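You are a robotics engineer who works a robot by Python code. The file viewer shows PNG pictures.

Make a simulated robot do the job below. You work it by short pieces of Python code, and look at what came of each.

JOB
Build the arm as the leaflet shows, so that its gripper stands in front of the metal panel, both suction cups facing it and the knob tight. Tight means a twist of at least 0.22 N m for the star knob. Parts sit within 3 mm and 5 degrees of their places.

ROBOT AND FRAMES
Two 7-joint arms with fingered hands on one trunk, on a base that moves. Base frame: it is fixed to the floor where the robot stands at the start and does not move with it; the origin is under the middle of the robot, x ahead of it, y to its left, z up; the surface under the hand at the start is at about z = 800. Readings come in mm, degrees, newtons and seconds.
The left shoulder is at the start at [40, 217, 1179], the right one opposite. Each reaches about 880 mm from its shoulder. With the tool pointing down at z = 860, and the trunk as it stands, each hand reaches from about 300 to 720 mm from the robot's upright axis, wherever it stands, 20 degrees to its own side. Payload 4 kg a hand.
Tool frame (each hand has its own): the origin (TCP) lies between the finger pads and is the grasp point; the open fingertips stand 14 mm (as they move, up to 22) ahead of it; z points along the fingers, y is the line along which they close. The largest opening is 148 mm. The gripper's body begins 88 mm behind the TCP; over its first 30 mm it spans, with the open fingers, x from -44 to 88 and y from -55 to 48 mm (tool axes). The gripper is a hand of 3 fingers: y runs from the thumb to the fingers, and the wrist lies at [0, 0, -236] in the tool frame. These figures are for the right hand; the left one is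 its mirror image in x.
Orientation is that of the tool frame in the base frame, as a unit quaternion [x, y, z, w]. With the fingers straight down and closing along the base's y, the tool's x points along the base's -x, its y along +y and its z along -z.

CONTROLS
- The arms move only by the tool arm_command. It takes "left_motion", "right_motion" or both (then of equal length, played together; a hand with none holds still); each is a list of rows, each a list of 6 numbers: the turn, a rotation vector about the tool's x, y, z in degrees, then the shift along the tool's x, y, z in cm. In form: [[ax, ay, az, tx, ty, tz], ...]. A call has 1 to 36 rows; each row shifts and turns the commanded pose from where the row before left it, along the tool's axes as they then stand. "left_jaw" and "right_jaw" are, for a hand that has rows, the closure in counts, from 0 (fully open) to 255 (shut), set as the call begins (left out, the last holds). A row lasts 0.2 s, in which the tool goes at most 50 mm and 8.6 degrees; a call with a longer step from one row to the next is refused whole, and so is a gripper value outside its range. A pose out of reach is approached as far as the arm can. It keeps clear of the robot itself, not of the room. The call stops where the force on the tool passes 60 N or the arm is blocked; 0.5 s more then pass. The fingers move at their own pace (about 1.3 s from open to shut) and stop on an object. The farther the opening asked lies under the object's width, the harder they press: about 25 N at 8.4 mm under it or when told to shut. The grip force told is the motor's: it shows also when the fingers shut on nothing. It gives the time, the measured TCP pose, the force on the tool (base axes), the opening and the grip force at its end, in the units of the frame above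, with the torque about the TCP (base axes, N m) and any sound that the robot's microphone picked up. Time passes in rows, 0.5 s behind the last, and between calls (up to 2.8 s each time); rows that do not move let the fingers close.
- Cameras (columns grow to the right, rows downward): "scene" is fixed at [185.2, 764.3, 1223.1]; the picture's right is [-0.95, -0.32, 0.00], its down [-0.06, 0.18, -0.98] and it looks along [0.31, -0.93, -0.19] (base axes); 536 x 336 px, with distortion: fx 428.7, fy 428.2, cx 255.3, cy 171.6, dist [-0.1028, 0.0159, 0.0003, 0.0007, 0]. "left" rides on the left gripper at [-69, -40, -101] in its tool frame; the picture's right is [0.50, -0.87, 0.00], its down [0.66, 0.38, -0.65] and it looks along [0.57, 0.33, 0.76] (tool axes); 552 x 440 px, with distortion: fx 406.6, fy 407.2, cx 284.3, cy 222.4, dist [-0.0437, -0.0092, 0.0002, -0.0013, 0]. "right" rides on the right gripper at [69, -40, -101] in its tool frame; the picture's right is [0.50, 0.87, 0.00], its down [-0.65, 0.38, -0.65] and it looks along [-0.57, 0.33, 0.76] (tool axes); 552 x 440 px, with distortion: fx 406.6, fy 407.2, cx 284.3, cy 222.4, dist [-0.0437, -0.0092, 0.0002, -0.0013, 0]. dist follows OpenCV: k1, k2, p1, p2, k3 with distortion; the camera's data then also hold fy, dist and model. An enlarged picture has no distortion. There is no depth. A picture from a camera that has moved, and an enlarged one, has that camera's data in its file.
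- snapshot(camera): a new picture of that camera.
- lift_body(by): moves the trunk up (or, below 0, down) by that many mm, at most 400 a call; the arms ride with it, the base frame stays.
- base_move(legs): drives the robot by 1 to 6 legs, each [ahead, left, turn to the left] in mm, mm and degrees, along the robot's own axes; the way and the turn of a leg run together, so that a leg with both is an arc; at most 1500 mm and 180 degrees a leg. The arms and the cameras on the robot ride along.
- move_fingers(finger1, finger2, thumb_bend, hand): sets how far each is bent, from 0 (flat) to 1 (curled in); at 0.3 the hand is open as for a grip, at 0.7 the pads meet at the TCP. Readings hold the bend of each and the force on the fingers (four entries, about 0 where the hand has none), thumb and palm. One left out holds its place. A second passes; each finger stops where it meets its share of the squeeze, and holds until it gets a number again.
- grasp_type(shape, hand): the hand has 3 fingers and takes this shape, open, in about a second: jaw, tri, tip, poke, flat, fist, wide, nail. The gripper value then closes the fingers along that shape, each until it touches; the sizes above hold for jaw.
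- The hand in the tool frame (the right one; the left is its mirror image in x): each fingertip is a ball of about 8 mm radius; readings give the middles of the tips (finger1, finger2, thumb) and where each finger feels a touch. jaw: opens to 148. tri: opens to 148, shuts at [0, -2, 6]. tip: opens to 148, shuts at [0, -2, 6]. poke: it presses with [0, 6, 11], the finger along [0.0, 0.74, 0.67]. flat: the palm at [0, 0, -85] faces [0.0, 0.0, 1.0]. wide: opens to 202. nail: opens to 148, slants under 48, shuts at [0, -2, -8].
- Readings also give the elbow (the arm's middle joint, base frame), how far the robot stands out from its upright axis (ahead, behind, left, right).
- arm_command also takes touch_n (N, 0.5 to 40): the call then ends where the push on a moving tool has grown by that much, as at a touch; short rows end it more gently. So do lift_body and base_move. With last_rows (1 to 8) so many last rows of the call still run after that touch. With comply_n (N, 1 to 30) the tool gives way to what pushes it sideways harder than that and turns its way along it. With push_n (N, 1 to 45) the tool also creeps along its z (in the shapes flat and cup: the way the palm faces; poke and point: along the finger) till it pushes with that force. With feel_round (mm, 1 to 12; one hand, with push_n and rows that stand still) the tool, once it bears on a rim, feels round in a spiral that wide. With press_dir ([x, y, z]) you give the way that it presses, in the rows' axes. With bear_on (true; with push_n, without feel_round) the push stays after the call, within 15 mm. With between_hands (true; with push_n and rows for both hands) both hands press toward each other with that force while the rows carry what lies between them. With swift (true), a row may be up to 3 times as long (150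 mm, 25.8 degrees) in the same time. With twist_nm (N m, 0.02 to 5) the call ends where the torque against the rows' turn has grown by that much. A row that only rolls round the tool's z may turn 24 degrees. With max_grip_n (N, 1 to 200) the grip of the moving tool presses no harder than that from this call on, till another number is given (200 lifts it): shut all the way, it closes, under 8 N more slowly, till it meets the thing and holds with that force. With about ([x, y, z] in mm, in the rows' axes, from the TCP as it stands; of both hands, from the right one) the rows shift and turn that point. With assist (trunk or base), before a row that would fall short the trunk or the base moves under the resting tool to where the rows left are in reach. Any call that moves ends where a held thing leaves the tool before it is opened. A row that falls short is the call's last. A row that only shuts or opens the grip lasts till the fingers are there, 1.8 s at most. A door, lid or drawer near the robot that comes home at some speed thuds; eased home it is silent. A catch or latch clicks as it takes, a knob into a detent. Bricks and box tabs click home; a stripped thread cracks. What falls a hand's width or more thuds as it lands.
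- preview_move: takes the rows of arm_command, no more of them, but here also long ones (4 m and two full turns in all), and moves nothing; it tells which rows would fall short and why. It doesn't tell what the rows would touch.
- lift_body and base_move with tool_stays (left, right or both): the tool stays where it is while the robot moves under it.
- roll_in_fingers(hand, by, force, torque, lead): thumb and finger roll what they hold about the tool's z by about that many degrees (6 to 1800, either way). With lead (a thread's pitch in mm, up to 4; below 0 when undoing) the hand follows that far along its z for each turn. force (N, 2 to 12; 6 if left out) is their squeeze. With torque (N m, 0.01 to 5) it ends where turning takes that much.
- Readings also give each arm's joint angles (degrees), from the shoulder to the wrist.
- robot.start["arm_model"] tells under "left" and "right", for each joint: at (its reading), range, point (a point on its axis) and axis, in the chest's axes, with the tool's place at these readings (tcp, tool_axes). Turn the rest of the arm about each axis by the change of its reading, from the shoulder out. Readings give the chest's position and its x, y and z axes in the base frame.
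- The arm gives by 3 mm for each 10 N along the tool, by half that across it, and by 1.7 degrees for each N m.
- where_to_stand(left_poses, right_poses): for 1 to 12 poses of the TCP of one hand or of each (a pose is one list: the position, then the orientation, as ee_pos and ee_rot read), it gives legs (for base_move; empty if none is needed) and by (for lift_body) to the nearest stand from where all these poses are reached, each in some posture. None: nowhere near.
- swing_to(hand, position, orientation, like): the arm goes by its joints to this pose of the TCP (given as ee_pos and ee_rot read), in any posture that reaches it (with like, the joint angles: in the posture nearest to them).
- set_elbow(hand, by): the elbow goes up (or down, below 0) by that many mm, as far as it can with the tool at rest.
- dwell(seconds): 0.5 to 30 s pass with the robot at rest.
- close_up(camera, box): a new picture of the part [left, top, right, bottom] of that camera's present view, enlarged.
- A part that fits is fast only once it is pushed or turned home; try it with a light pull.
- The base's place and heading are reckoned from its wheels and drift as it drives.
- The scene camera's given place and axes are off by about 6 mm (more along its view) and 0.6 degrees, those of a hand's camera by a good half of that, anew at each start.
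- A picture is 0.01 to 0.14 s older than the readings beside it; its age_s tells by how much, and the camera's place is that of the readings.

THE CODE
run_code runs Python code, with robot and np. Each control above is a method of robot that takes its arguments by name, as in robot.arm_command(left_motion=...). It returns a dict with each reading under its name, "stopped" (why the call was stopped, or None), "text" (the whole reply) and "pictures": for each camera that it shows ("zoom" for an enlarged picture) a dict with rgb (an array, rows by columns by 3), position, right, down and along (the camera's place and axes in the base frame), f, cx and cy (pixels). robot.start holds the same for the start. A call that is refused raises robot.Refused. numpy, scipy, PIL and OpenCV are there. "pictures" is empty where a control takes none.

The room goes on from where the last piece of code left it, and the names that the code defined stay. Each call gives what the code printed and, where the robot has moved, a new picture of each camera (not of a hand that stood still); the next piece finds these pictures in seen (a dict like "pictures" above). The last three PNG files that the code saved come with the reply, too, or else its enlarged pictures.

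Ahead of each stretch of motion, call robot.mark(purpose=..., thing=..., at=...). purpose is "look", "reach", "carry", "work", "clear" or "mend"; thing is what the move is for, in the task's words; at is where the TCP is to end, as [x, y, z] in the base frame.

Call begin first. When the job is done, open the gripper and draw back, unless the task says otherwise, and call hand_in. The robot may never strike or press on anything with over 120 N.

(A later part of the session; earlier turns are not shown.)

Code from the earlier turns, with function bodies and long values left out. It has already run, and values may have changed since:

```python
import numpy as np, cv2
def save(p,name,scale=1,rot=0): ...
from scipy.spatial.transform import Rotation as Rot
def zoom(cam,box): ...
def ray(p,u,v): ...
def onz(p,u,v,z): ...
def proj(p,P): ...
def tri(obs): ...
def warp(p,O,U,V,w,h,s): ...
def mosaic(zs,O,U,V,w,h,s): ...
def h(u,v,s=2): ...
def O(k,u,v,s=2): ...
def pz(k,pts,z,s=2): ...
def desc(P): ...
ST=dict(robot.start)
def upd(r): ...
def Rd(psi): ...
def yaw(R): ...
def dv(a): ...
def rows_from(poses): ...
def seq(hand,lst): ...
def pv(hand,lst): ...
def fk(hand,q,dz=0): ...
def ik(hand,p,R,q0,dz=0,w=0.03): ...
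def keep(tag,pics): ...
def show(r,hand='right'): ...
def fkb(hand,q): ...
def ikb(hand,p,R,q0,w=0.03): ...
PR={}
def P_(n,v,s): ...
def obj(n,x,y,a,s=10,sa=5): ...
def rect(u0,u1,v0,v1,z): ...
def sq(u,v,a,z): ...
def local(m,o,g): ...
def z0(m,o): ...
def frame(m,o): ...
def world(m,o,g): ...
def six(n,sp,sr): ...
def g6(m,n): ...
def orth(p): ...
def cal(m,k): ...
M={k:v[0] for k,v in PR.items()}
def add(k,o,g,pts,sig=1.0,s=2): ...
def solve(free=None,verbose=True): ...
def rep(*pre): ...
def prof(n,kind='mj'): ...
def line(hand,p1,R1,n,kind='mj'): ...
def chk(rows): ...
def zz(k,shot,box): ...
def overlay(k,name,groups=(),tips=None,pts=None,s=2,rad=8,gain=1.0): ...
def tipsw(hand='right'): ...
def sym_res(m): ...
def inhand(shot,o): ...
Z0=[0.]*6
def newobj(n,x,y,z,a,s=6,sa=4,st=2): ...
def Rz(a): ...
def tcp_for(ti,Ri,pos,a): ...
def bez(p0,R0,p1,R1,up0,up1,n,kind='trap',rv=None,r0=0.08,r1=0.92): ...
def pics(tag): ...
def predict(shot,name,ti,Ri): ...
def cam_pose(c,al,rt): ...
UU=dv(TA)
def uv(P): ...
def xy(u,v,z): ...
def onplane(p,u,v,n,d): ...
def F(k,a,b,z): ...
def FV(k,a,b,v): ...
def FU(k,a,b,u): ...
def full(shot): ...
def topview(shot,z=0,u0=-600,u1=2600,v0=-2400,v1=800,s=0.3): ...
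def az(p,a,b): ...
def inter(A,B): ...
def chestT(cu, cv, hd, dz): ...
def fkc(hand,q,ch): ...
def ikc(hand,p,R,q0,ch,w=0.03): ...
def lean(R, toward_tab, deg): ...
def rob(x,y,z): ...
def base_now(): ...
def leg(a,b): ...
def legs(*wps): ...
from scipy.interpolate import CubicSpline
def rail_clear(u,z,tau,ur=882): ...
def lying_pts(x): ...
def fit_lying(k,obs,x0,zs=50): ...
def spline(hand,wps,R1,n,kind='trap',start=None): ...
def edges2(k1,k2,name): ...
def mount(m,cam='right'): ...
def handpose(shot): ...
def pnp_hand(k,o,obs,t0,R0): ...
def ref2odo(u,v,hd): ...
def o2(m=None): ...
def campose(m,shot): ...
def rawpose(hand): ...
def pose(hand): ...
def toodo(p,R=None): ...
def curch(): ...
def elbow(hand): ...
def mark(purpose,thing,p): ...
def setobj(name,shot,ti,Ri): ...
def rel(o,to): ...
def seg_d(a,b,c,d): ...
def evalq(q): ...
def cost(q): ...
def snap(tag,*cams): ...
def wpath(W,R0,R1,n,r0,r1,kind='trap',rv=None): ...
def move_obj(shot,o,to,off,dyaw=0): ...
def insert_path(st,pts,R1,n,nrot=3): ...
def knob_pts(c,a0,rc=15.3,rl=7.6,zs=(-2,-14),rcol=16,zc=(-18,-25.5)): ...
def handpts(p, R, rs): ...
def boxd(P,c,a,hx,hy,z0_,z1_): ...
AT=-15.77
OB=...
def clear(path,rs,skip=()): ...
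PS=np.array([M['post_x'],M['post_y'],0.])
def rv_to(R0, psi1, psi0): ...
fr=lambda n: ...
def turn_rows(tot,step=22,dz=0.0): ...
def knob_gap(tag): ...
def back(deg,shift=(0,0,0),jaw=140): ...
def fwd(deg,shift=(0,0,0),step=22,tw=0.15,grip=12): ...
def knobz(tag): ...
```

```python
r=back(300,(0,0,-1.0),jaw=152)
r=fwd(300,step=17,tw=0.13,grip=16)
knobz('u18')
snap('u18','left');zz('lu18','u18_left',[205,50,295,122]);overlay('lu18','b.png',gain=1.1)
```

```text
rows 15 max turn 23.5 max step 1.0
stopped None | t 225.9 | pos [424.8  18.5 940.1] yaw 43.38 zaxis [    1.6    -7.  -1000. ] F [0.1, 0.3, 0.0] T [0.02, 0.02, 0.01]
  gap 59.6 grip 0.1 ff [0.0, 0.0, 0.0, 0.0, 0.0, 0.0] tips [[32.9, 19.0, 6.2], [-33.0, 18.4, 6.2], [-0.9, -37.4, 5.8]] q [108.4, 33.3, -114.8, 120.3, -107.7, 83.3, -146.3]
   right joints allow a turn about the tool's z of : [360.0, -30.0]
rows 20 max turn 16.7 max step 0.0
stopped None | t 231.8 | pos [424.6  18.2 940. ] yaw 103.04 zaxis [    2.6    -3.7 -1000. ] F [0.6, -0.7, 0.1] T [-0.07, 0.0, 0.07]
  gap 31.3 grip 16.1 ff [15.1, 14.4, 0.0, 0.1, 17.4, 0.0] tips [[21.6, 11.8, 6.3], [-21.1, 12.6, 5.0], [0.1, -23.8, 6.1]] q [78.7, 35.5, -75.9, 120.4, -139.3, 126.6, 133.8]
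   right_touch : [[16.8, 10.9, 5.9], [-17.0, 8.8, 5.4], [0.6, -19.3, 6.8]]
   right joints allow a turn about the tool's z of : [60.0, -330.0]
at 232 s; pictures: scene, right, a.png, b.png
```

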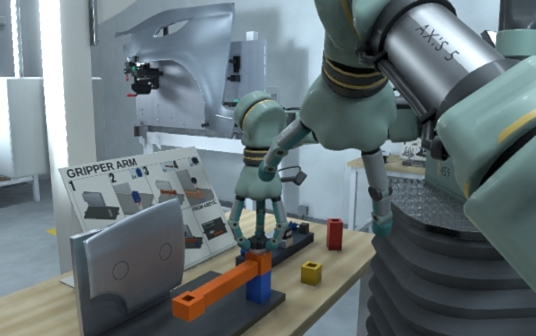

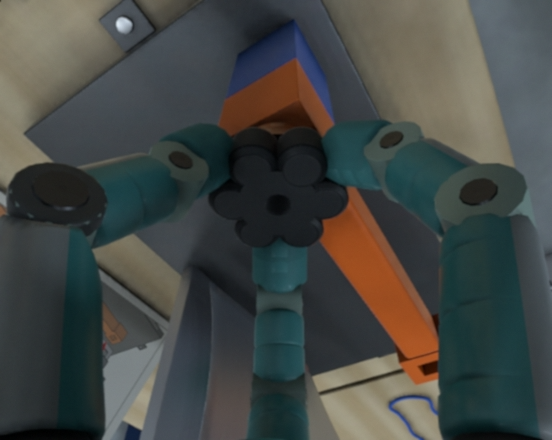

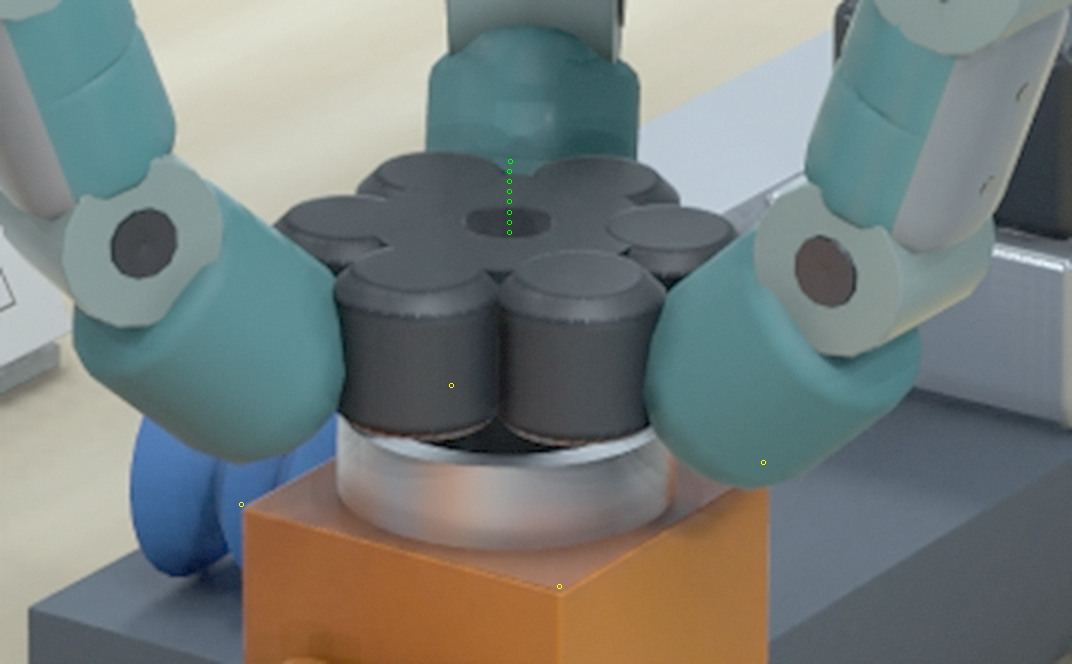

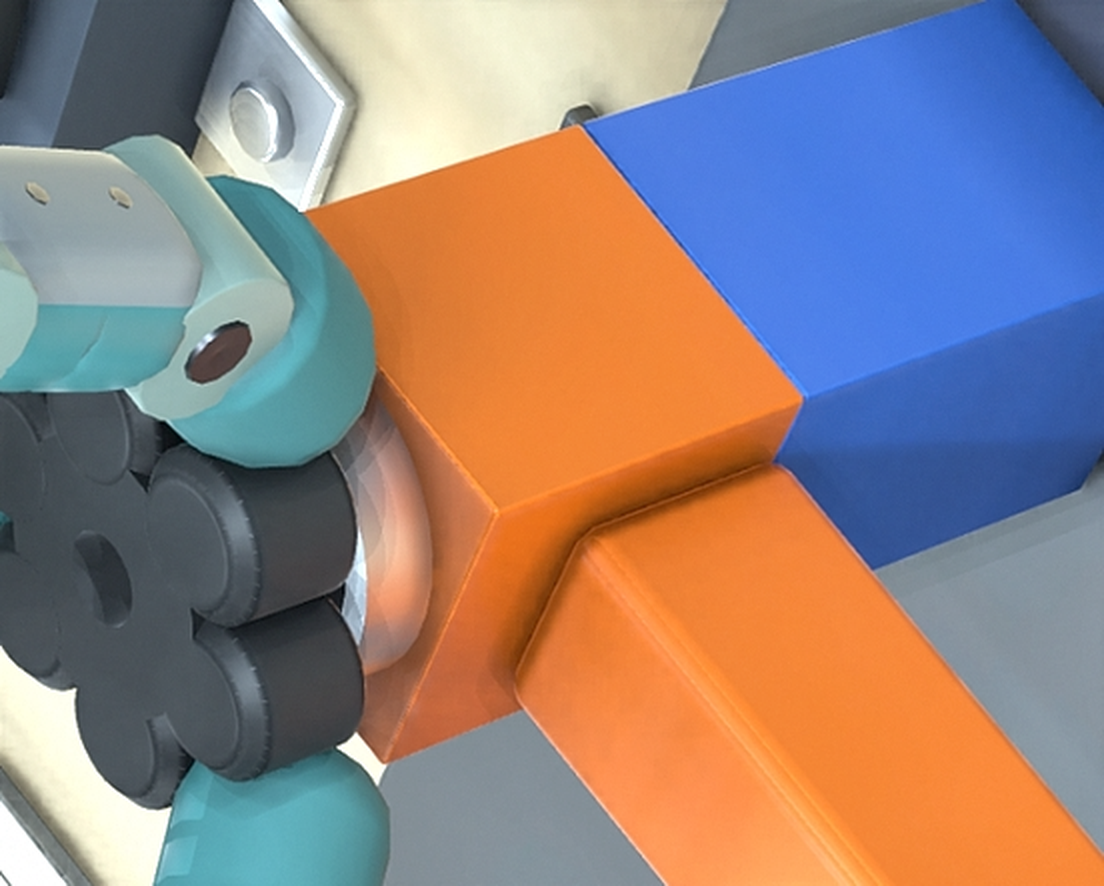

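```python
r=back(180,(0,0,-0.3),jaw=152)
rows=[Z0]+[[0.,0.,5.,0.,0.,0.]]*34
r=show(robot.arm_command(right_motion=rows,right_jaw=255,max_grip_n=22,twist_nm=0.3))
print(r['text'][-900:])
knobz('u19')
```

```text
rows 10 max turn 23.1 max step 0.3
stopped None | t 235.3 | pos [424.5  16.8 943. ] yaw 282.93 zaxis [    6.5    -3.1 -1000. ] F [0.0, 0.1, 0.0] T [-0.03, 0.01, 0.0]
  gap 60.1 grip 0.1 ff [0.0, 0.1, 0.0, 0.0, 0.1, 0.1] tips [[32.8, 18.4, 5.7], [-32.4, 18.9, 6.4], [0.7, -37.8, 6.4]] q [99.5, 35.8, -102.6, 120.5, -116.5, 96.2, -30.0]
   right joints allow a turn about the tool's z of : [240.0, -150.0]
stopped stopped in row 28 (right hand): the torque grew by the amount asked; the commanded pose is now the measured one | t 243.3 | pos [424.7  19.  940.7] yaw 152.77 zaxis [    1.1    -8.9 -1000. ] F [0.0, -2.4, 0.1] T [-0.03, -0.01, 0.2]
  gap 34.3 grip 21.7 ff [20.3, 18.6, 0.0, 0.0, 23.8, 0.0] tips [[20.8, 11.0, 4.7], [-19.2, 12.5, 4.7], [0.0, -23.8, 6.7]] q [85.4, 36.2, -84.6, 120.1, -130.8, 116.1, 90.6]
   right_touch : [[18.4, 9.2, 5.2], [-18.3, 7.8, 4.9], [0.6, -18.3, 5.7]]
   right joints allow a turn about the tool's z of : [110.0, -280.0]
   stopped in row 28 (right hand) : the torque grew by the amount asked; the commanded pose is now the measured one
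ight_force: [0.0, -2.4, 0.1]
right_ft_torque: [-0.03, -0.01, 0.2]
right_finger_gap: 34.3
right_finger_force: 21.7
right_shape: jaw
right_bend: [0.62, 0.62, 0.61]
right_finger forces: [20.3, 18.6, 0.0, 0.0, 23.8, 0.0]
right_fingertips: [[20.8, 11.0, 4.7], [-19.2, 12.5, 4.7], [0.0, -23.8, 6.7]]
right_touch: [[18.4, 9.2, 5.2], [-18.3, 7.8, 4.9], [0.6, -18.3, 5.7]]
right_joint angles: [85.4, 36.2, -84.6, 120.1, -130.8, 116.1, 90.6]
right_elbow: [503.7, -271.8, 1159.9]
right joints allow a turn about the tool's z of: [110.0, -280.0]
trunk travel left (down, up): [-352.0, 154.0]
robot x, y, heading: [66.2, 34.9, 14.1]
stands out: [478.0, 276.0, 598.0, 472.0]
chest position: [69.0, 37.7, 1179.7]
chest axes: [[0.9693, 0.2458, -0.0038], [-0.2458, 0.9693, -0.0003], [0.0036, 0.0013, 1.0]]
stopped in row 28 (right hand): the torque grew by the amount asked; the commanded pose is now the measured one
at 243 s; pictures: scene, right, a.png
```

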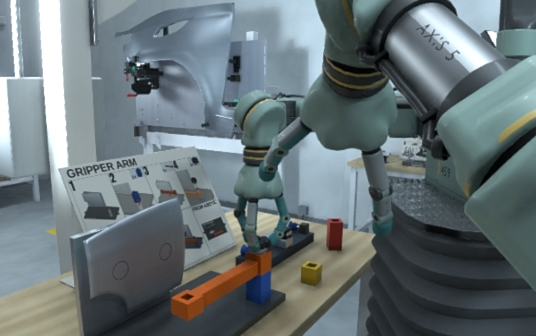

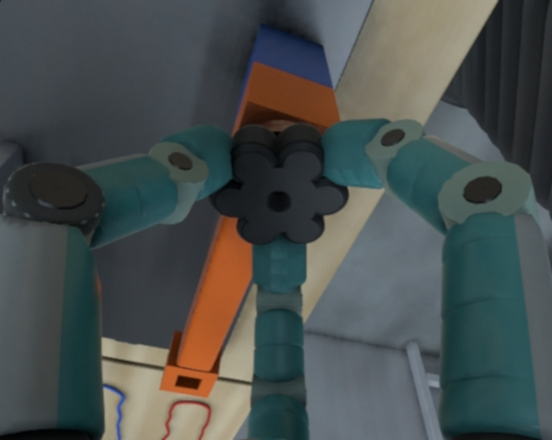

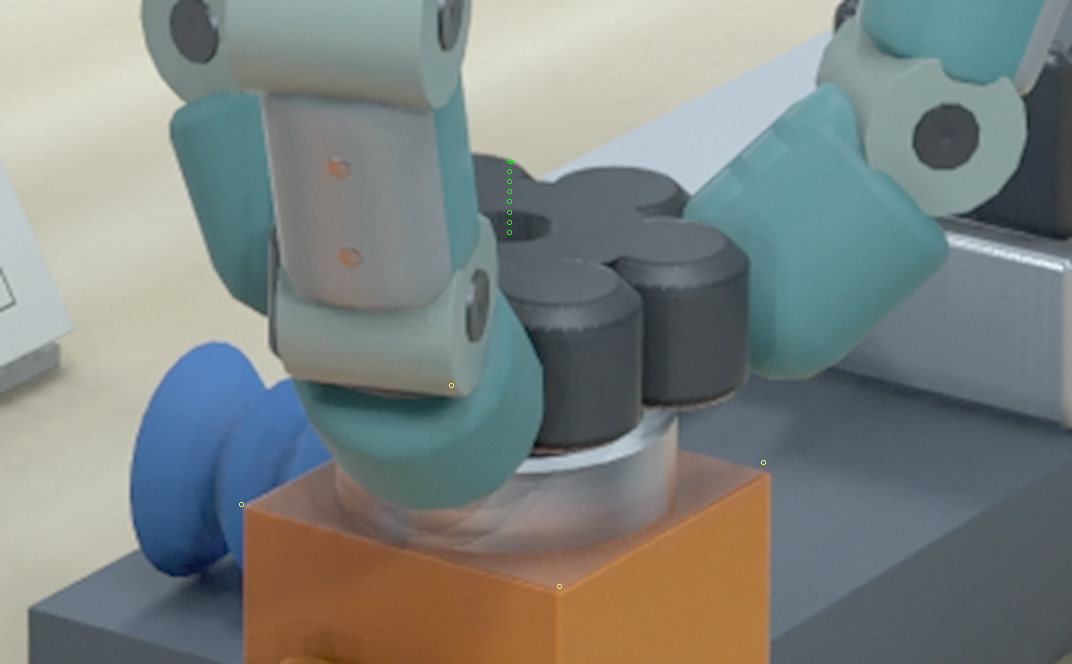

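```python
r=show(robot.arm_command(right_motion=[[0.,0.,3.,0.,0.,0.]]*5,twist_nm=0.25))
print(r['text'][:400])
for i in range(3): 
    s=robot.snapshot(camera='right');print(s.get('right_ft_torque'),end=' ')
```

```text
stopped stopped in row 5 (right hand): the torque grew by the amount asked; the commanded pose is now the measured one | t 245.5 | pos [424.7  18.9 940.4] yaw 139.49 zaxis [   0.9  -10.7 -999.9] F [-0.2, 1.1, 0.3] T [0.03, 0.01, 0.46]
  gap 35.0 grip 22.0 ff [21.3, 21.5, 0.1, 0.1, 24.6, 0.0] tips [[20.8, 11.0, 4.7], [-19.2, 12.5, 4.7], [-0.3, -23.5, 6.1]] q [83.9, 36.0, -82.6, 120.0, -132.6, 118.7, 102.3]
   right_touch : [[17.1, 9.4, 5.0], [-18.1, 8.1, 5.0], [2.0, -19.9, 4.4]]
   right joints allow a turn about the tool's z of : [90.0, -290.0]
   stopped in row 5 (right hand) : the torque grew by the amount asked; the commanded pose is now the measured one
t: 245.5
left_ee_pos: [345.3, 266.0, 1132.2]
left_ee_rot: [0.867, 0.327, -0.075, 0.368]
left_force: [0.0, 0.5, -1.4]
left_ft_torque: [-0.02, 0.02, -0.03]
left_finger_gap: 146.8
left_finger_force: 0.1
left_shape: jaw
left_bend: [0.3, 0.3, 0.3]
left_finger forces: [0.0, 0.0, 0.1, 0.0, 0.0, 0.0]
left_fingertips: [[-70.9, 40.3, 6.1], [71.0, 41.1, 5.2], [0.2, -82.1, 5.9]]
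left_joint angles: [71.4, 58.5
None None None
at 246 s; pictures: scene, right
```

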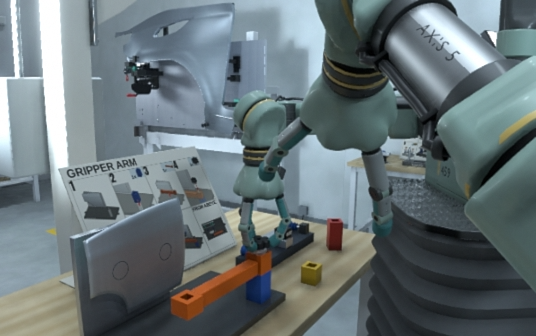

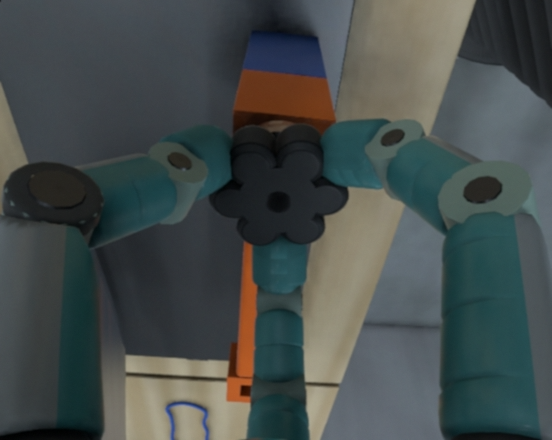

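```python
p0,R0=pose('right')
OB['knob']=((423.2,17.0),AT,23,23,915,942)
tC,RC_=frame(M,'cross');print(tC,uv(tC))
PSI_C=M['cross_a']+360
# TCP: fingers (y=24) stand 7+gap ahead of the bar's front face
gap=4.0
xl=M['bar_c']+M['bar_u']+7+gap-24
PG=tC+RC_@np.array([xl,0,12.5+6]);RG=Rd(PSI_C);print(PG,uv(PG))
path=bez(p0,R0,PG,RG,110,210,30,rv=rv_to(R0,PSI_C,139.5),r0=0.06,r1=0.86)
rows=chk(rows_from(path));clear(path,(48,48,76))
print([p.round(0).tolist() for p,_ in path])
print(robot.preview_move(right_motion=rows)['text'][:600])
q=np.array(ST['right_joint angles']);ch=curch()
for p,R in path: q,e,_=ikc('right',p,R,q,ch)
print(q.round(0),e)
PD=xy(402.5+xl-gap,331.5,903.8+18.5+32)
path2=bez(PG,RG,PD,RG,170,60,22)
for p,R in path2: q,e,_=ikc('right',p,R,q,ch)
print(q.round(0),e)
```

```text
[ 444.3 -259.7  826. ] [ 498.2 -129.3  826. ]
[ 482.  -270.3  844.5] [ 537.3 -129.3  844.5]
rows 30 max turn 10.9 max step 18.4
{'post': (18.1, 0), 'stud': (28.1, 0), 'beam': (18.9, 0), 'tray': (4.5, 30), 'box': (10.5, 30), 'stem': (7.4, 30), 'bar': (-0.0, 28), 'table': (27.3, 30), 'knob': (4.4, 2)}
[[425.0, 19.0, 940.0], [425.0, 19.0, 942.0], [425.0, 19.0, 946.0], [425.0, 18.0, 953.0], [426.0, 15.0, 962.0], [427.0, 9.0, 973.0], [429.0, -1.0, 985.0], [431.0, -15.0, 995.0], [435.0, -31.0, 1003.0], [438.0, -48.0, 1009.0], [441.0, -66.0, 1013.0], [445.0, -84.0, 1015.0], [449.0, -102.0, 1015.0], [452.0, -120.0, 1013.0], [456.0, -138.0, 1010.0], [459.0, -155.0, 1006.0], [462.0, -172.0, 999.0], [466.0, -188.0, 991.0], [469.0, -203.0, 982.0], [472.0, -218.0, 971.0], [474.0, -231.0, 958.0], [476.0, -242.0, 943.0], [478.0, -251.0, 928.0], [480.0, -259.0, 911.0], [481.0, -264.0, 894.0], [481.0, -267.0, 879.0], [482.0, -269.0, 867.0], [482.0, -270.0, 857.0], [482.0, -270.0, 850.0], [482.0, -270.0,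 846.0], [482.0, -270.0, 845.0]]
every row is in reach
right fingertips at the last pose, as now bent (base frame): [[551.0, -272.0, 838.0], [537.0, -310.0, 838.0], [511.0, -279.0, 838.0]]
[  96.   76. -117.  112. -121.   82. -132.] 9.617104723703899e-05
[  97.    6. -102.   70. -109.   99. -113.] 6.733400400171744e-05
at 246 s; pictures: scene
```

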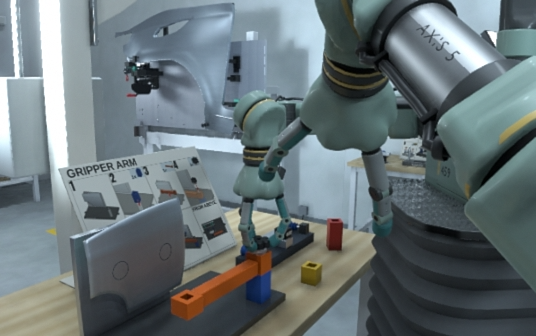

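```python
mark('clear','star knob',p0)
r=show(robot.move_fingers(finger1=0.48,finger2=0.48,thumb_bend=0.35,hand='right'))
print(ST['right_bend'])
def retime(path,R0,rv,i0,i1):
    s=np.r_[np.zeros(i0+1),prof(i1-i0,'trap'),np.ones(len(path)-i1-1)]
    return [(p,Rot.from_rotvec(rv*x)*R0) for (p,_),x in zip(path,s)]
p0,R0=pose('right');gap=5.0
xl=M['bar_c']+M['bar_u']+7+gap-24
PG=tC+RC_@np.array([xl,0,12.5+6])
rv=rv_to(R0,PSI_C,139.5)
path=bez(p0,R0,PG,RG,120,210,33)
w=np.r_[0,0.25,0.6,np.ones(23),0.7,0.35,np.zeros(5)];s=np.r_[0,np.cumsum(w)/w.sum()]
path=[(p,Rot.from_rotvec(rv*x)*R0) for (p,_),x in zip(path,s)]
rows=chk(rows_from(path));clear(path,(48,48,74))
```

```text
stopped None | t 247.7 | pos [424.6  18.3 938.3] yaw 138.62 zaxis [   -1.8    -9.8 -1000. ] F [0.1, 0.6, -0.8] T [0.02, 0.0, 0.0]
  gap 93.9 grip 0.0 ff [0.0, 0.1, 0.0, 0.0, 0.1, 0.0] tips [[42.6, 23.9, 6.0], [-41.2, 24.2, 5.9], [0.2, -75.5, 6.1]] q [83.7, 36.1, -82.6, 119.9, -132.8, 118.7, 103.0]
   left_mean force : [-0.04, 0.15, 0.11]
   right_mean force : [-0.08, 0.09, 0.03]
[0.48, 0.48, 0.37]
rows 33 max turn 8.3 max step 16.9
{'post': (17.1, 0), 'stud': (28.3, 2), 'beam': (16.8, 0), 'tray': (5.1, 33), 'box': (7.5, 33), 'stem': (4.4, 33), 'bar': (0.9, 30), 'table': (27.3, 33), 'knob': (3.0, 3)}
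at 248 s; pictures: scene, right
```

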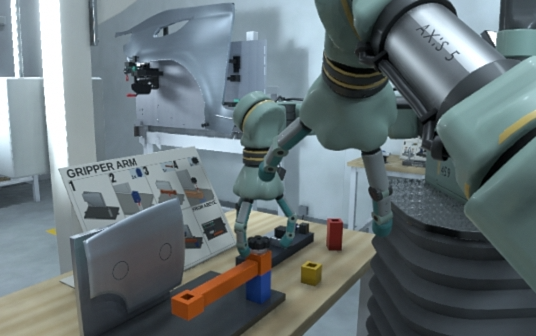

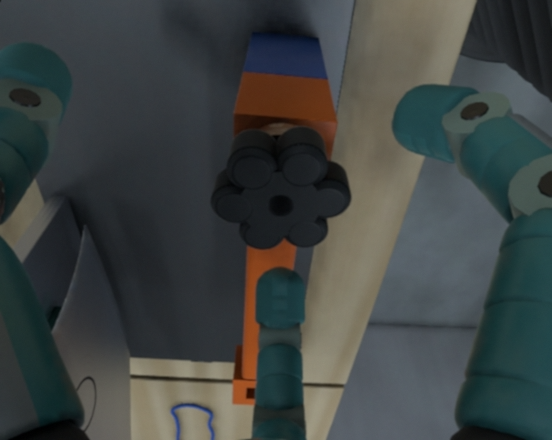

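```python
mark('reach','cross piece',PG)
r=show(robot.arm_command(right_motion=rows,max_grip_n=26))
snap('u20','scene','right','left')
G=[('cross',g) for g in ('top','bot','holeL','holeR','box','stop','sbot')]
zz('ru20','u20_right',[0,0,552,440]);overlay('ru20','a.png',G,tips=tipsw(),gain=1.5)
zz('su20','u20_scene',[235,195,325,265]);overlay('su20','b.png',G,tips=tipsw(),gain=1.4)
```

```text
stopped None | t 255.0 | pos [ 483.4 -271.5  846.2] yaw 344.51 zaxis [    1.8     4.1 -1000. ] F [0.6, 0.6, 0.4] T [-0.04, -0.02, 0.01]
  gap 93.2 grip 0.1 ff [0.1, 0.0, 0.0, 0.0, 0.0, 0.0] tips [[42.6, 23.9, 6.0], [-41.2, 24.2, 5.9], [0.2, -74.3, 6.1]] q [97.0, 76.6, -117.8, 113.0, -120.9, 82.6, -132.4]
   right joints allow a turn about the tool's z of : [310.0, -40.0]
at 255 s; pictures: scene, right, a.png, b.png
```

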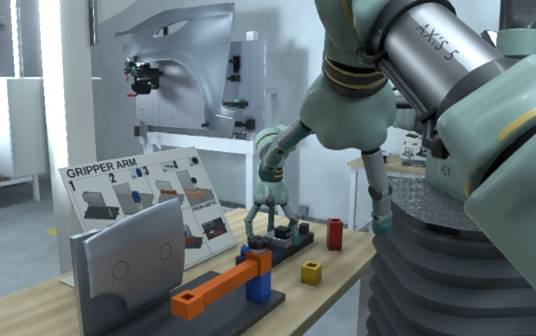

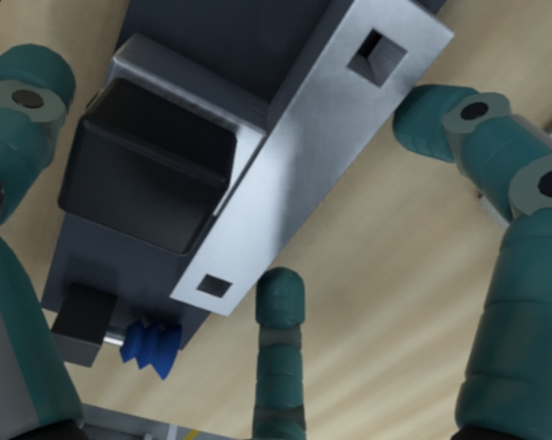

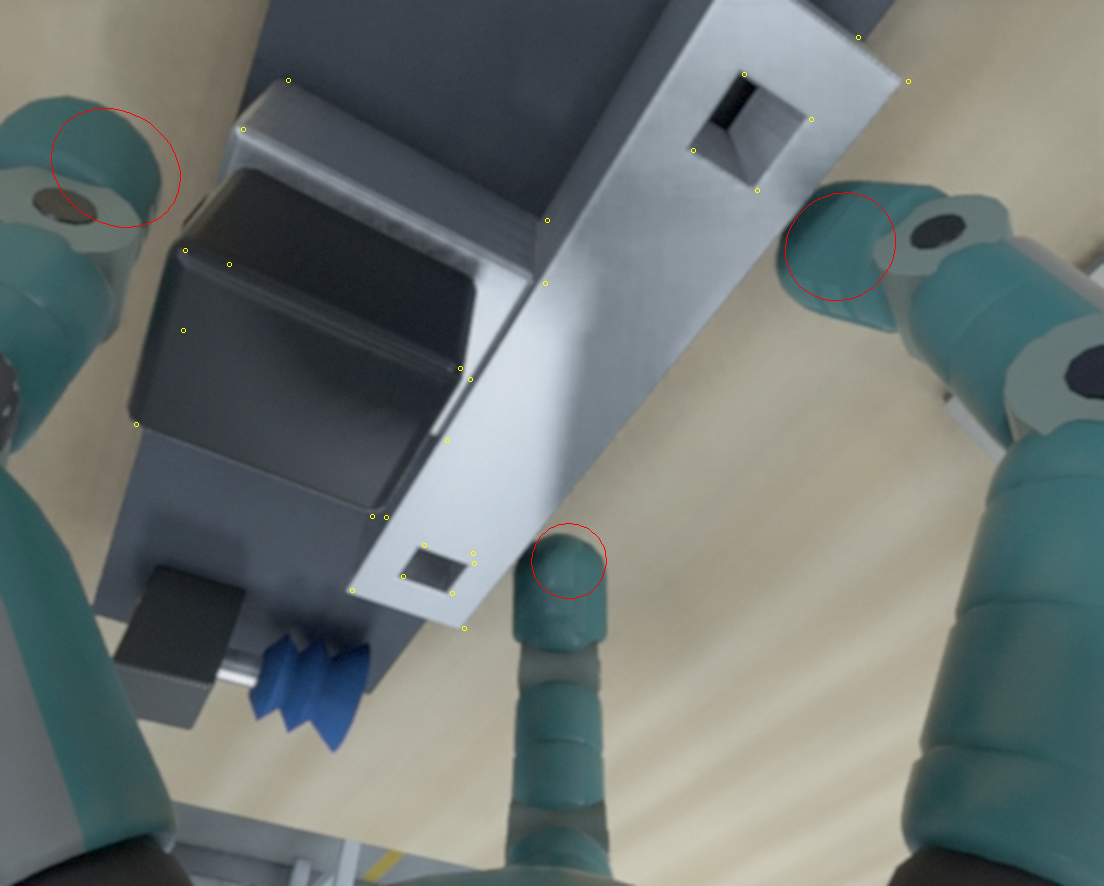

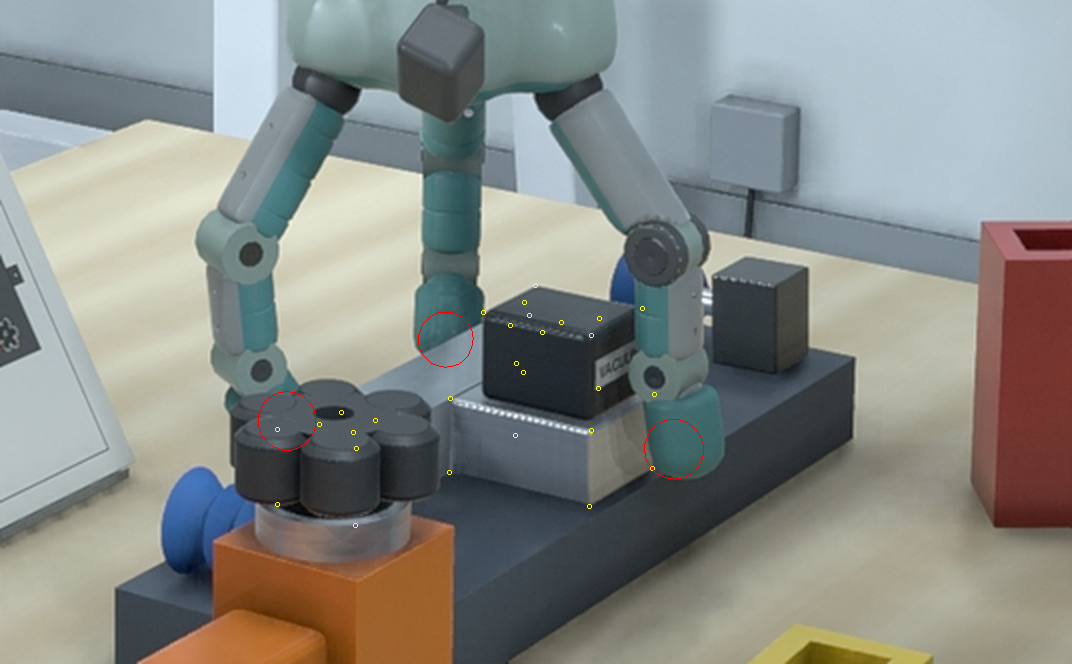

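```python
add('ru20','cross','top',[(901,79),(346,589),(459,627)],1.0)
add('ru20','cross','holeL',[(738,72),(807,117),(753,189),(687,149)],1.0)
add('ru20','cross','holeR',[(419,545),(469,563),(447,592),(397,576)],1.0)
for i in range(3): PR['u20_right_p%d'%i]=(0,1.5)
solve(free=lambda n:n.startswith('u20_right'),verbose=False)
ti,Ri=inhand('u20_right','cross');print(ti,(Ri*(Rd(PSI_C).inv()*Rz(M['cross_a'])).inv()).as_rotvec(degrees=True))
hp,hR=handpose('u20_right');print(uv(hp),uv(pose('right')[0]))
print('bar front in tool',hR.inv().apply(world(M,'cross','top')-hp))
overlay('ru20','a.png',G+[('cupA','top'),('cupA','bot')],gain=1.5)
zz('ru20b','u20_right',[40,270,200,398]);overlay('ru20b','b.png',[('cupA','top'),('cupA','bot')],gain=1.8)
```

```text
[  3.3 -41.4  19.5] [ 0.1 -0.2  0.3]
[ 539.5 -132.4  845.6] [ 538.9 -130.   846.2]
bar front in tool [[-61.6 -15.1  -2.3]
 [-61.8  10.5  -2.3]
 [ 68.   11.   -1.8]
 [ 68.1 -14.5  -1.8]]
at 255 s; pictures: a.png, b.png
```

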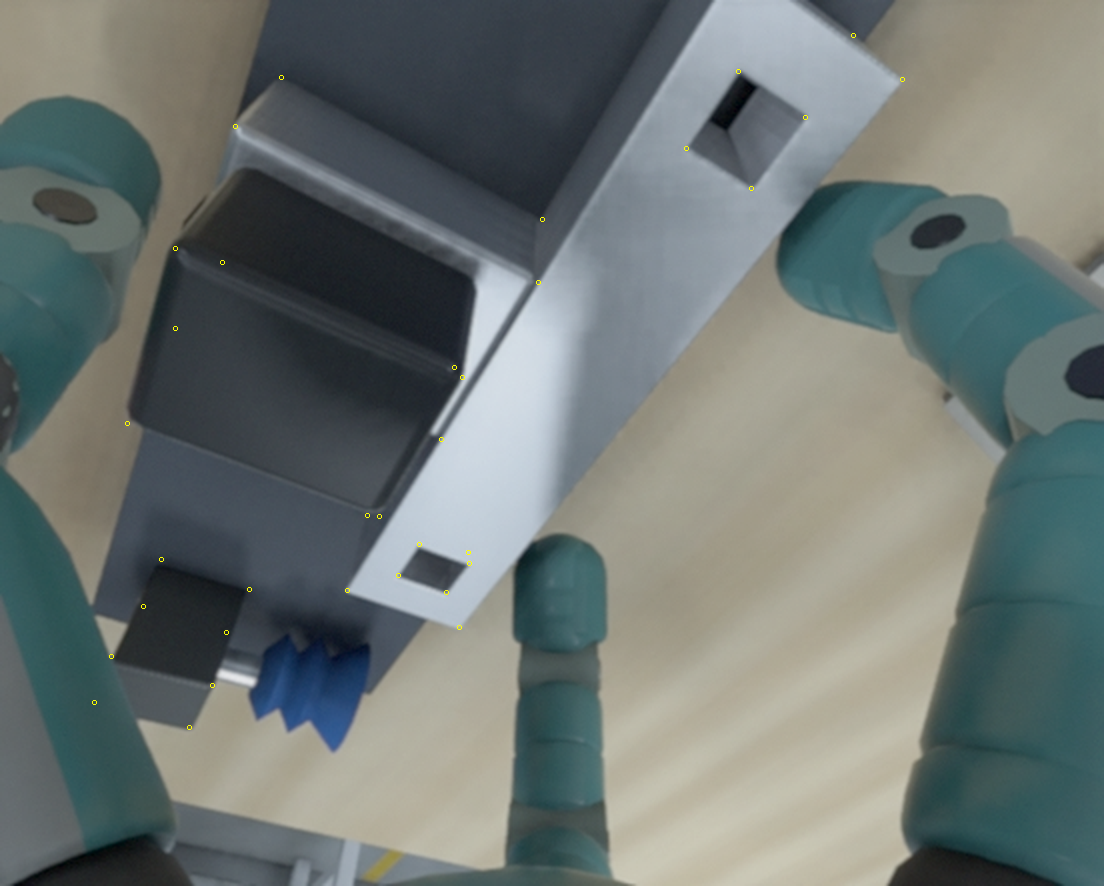

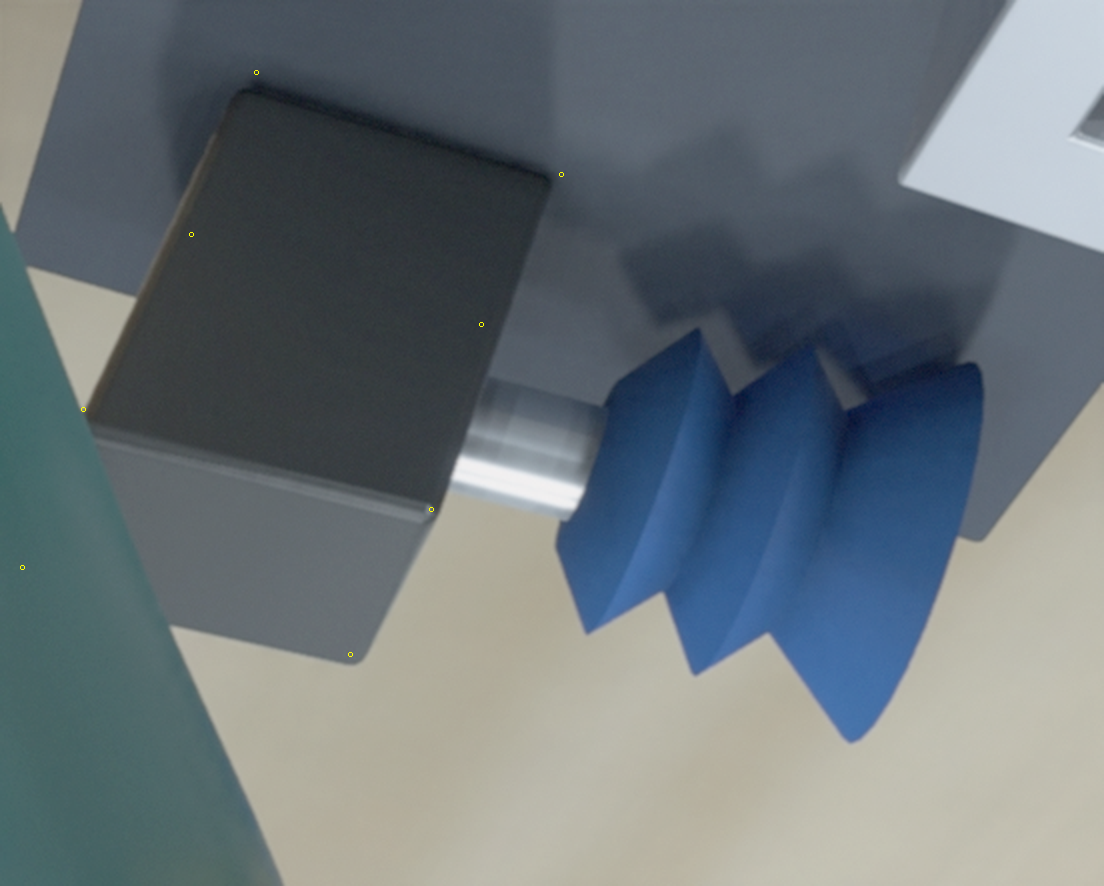

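```python
r=show(robot.move_fingers(finger1=0.56,finger2=0.56,thumb_bend=0.53,hand='right'))
print(ST['right_bend'],ST.get('right_touch'))
snap('u21','right')
zz('ru21','u21_right',[0,0,552,440]);edges2('ru20','ru21','a.png')
```

```text
stopped None | t 256.2 | pos [ 480.6 -270.3  845.3] yaw 344.58 zaxis [    0.3     2.8 -1000. ] F [-4.1, 1.1, 1.7] T [0.03, -0.03, 0.05]
  gap 71.7 grip 24.4 ff [10.9, 10.9, 0.0, 0.0, 26.8, 0.0] tips [[29.6, 20.2, 6.4], [-30.8, 20.3, 6.7], [-1.2, -60.7, 7.1]] q [96.9, 76.5, -117.8, 113.3, -120.8, 82.7, -132.2]
   left_mean force : [-0.11, 0.36, 0.05]
   right_mean force : [-4.16, 1.05, 0.72]
   right_touch : [[30.8, 14.9, 7.0], [-30.0, 14.9, 7.8], [-0.5, -55.5, 3.7]]
[0.54, 0.55, 0.45] [[30.8, 14.9, 7.0], [-30.0, 14.9, 7.8], [-0.5, -55.5, 3.7]]
at 256 s; pictures: scene, right, a.png
```

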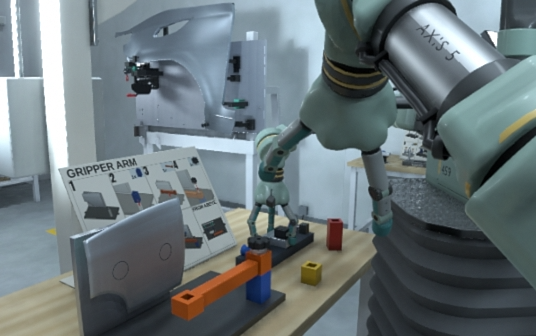

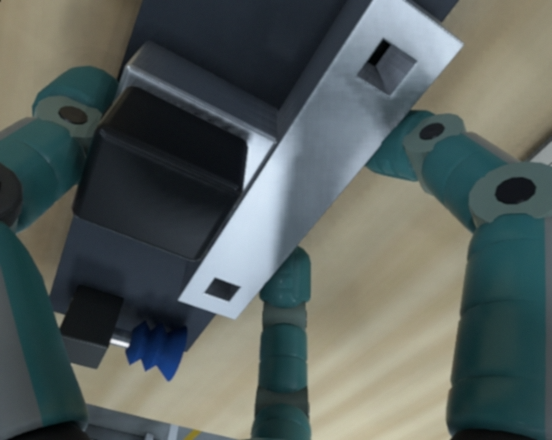

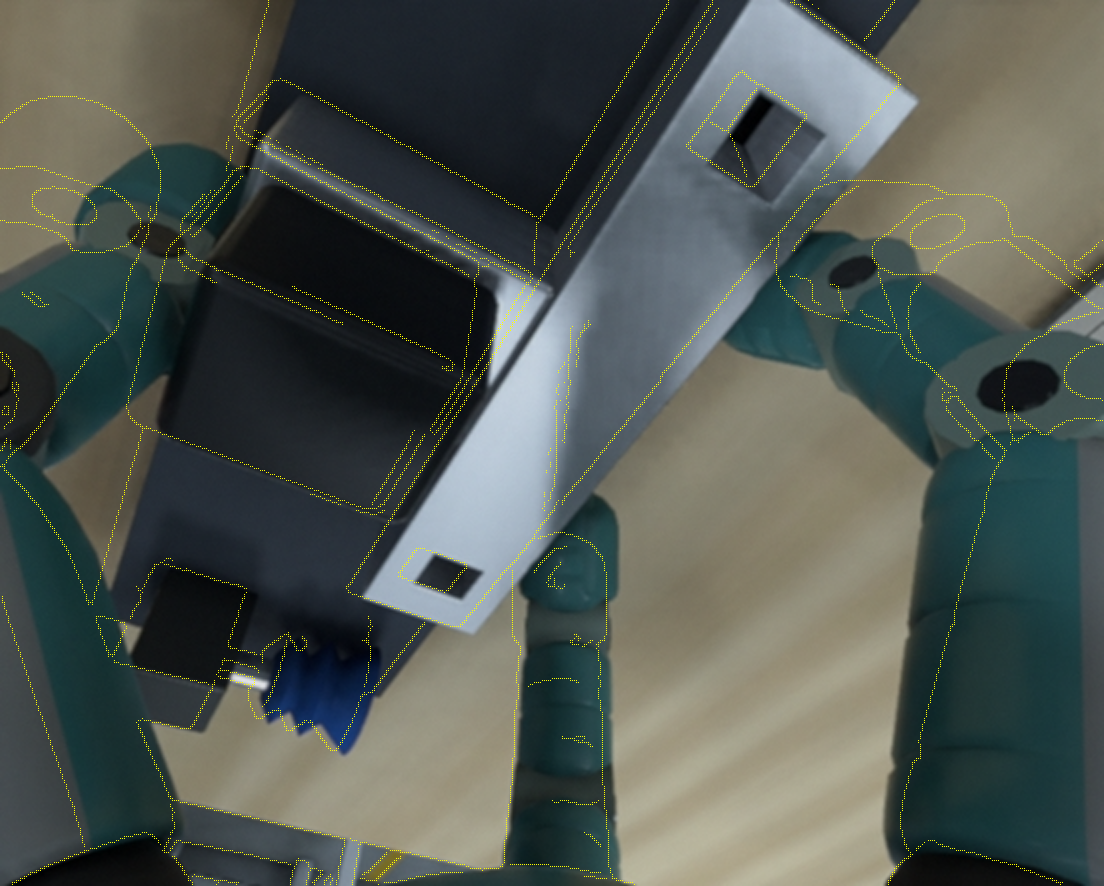

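```python
p0,R0=pose('right');u0=uv(p0)
lift=[p0-0.8*UU+[0,0,2],p0-1.0*UU+[0,0,7],p0-1.0*UU+[0,0,16],p0-1.0*UU+[0,0,29],p0-1.0*UU+[0,0,46]]
hov=xy(402.5+37.5,331.5-2.5,958)
W=[lift[-1],xy(533,-118,935),xy(512,-55,990),xy(470,70,1015),xy(446,205,1012),xy(440.3,305,990),hov]
W=np.array(W);s=np.r_[0,np.cumsum(np.linalg.norm(np.diff(W,axis=0),axis=1))];L=s[-1]
fp=CubicSpline(s,W,bc_type=((1,[0,0,1.]),(1,[0,0,-1.])))
st=np.r_[22,27,31,np.full(11,34.),31,27,22,17,12,7,3];st*=L/st.sum()
Rv=Rd(PSI_C);rv=(Rv*R0.inv()).as_rotvec()
path=[(p0,R0)]+[(p,R0) for p in lift]+[(fp(x),R0) for x in np.cumsum(st)]
rows=chk(rows_from(path));clear(path,(36,36,61),skip=('box','stem','bar'))
def partpts(p,R):
    P=[[x,y,z] for x in (-62,68) for y in (-11,15) for z in (-2,19.5)]+[[x,y,19.5] for x in (-14,21) for y in (-56,-30)]+[[x,y,46] for x in (-5,11) for y in (-46,-30)]
    return np.c_[p+R.apply(P),np.zeros(len(P))]
print({n:round(float(min(boxd(partpts(p,R),*o).min() for p,R in path[5:])),1) for n,o in OB.items() if n in('knob','panel','cupB','cupBb','small','beam')})
print([uv(p).round(0).tolist() for p,_ in path])
print(robot.preview_move(right_motion=rows)['text'][:300])
```

```text
rows 26 max turn 0.0 max step 33.2
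{'tray': (2.3, 0), 'panel': (28.8, 17), 'table': (28.0, 0)}
{'beam': 8.0, 'small': 8.0, 'cupB': 43.6, 'cupBb': 35.2, 'panel': 47.5, 'knob': 26.6}
[[536.0, -130.0, 845.0], [535.0, -130.0, 847.0], [535.0, -130.0, 852.0], [535.0, -130.0, 861.0], [535.0, -130.0, 874.0], [535.0, -130.0, 891.0], [535.0, -127.0, 912.0], [533.0, -117.0, 936.0], [528.0, -100.0, 959.0], [519.0, -75.0, 979.0], [509.0, -47.0, 994.0], [498.0, -17.0, 1004.0], [488.0, 13.0, 1010.0], [478.0, 43.0, 1014.0], [469.0, 74.0, 1015.0], [461.0, 106.0, 1015.0], [455.0, 138.0, 1015.0], [450.0, 170.0, 1013.0], [446.0, 202.0, 1012.0], [443.0, 234.0, 1011.0], [442.0, 263.0, 1007.0], [441.0, 288.0, 999.0], [440.0, 308.0, 988.0], [440.0, 321.0, 977.0], [440.0, 327.0, 967.0], [440.0, 329.0, 961.0], [440.0, 329.0, 958.0]]
every row is in reach
right fingertips at the last pose, as now bent (base frame): [[636.0, 198.0, 951.0], [616.0, 142.0, 951.0], [550.0, 198.0, 950.0]]
at 256 s; pictures: scene
```

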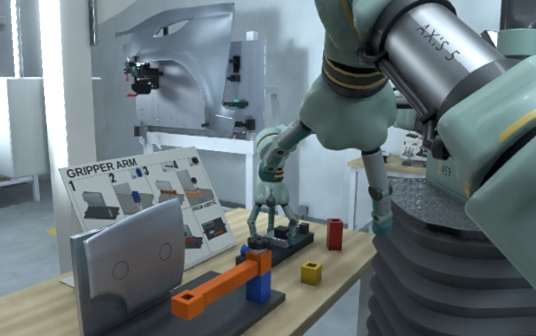

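```python
mark('carry','cross piece',hov)
r=show(robot.arm_command(right_motion=rows))
print(ST['right_bend'],ST.get('right_touch'))
snap('u22','scene','right','left')
newobj('beam.4',423.2,17.0,875.9,74.2,s=0.4,sa=1,st=0.4)
setobj('cross.1','u22_right',ti+[0,4,0],Ri)
G=[('cross.1',g) for g in ('top','bot','holeL','holeR','box','stop','sbot')]+[('beam.4',g) for g in('stop','sbot','shole')]
zz('ru22','u22_right',[0,0,552,440]);overlay('ru22','a.png',G,gain=1.5)
zz('su22','u22_scene',[120,225,240,330]);overlay('su22','b.png',G,gain=1.4)
zz('lu22','u22_left',[230,130,430,300]);overlay('lu22','c.png',G,gain=1.0)
```

```text
stopped None | t 262.4 | pos [517.7 196.2 958.2] yaw 344.42 zaxis [    6.9    -2.1 -1000. ] F [0.1, -0.4, -3.4] T [-0.03, -0.07, -0.02]
  gap 71.4 grip 24.0 ff [12.0, 11.9, 0.0, 0.0, 23.8, 0.1] tips [[29.6, 20.2, 6.4], [-30.8, 20.3, 6.7], [-0.2, -59.7, 6.9]] q [98.6, 6.8, -102.3, 71.5, -108.9, 98.4, -113.0]
   right_touch : [[30.0, 15.0, 6.7], [-29.5, 15.0, 7.6], [-0.1, -55.7, 5.0]]
   right joints allow a turn about the tool's z of : [310.0, -60.0]
[0.55, 0.55, 0.45] [[30.0, 15.0, 6.7], [-29.5, 15.0, 7.6], [-0.1, -55.7, 5.0]]
at 262 s; pictures: scene, right, a.png, b.png, c.png
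```

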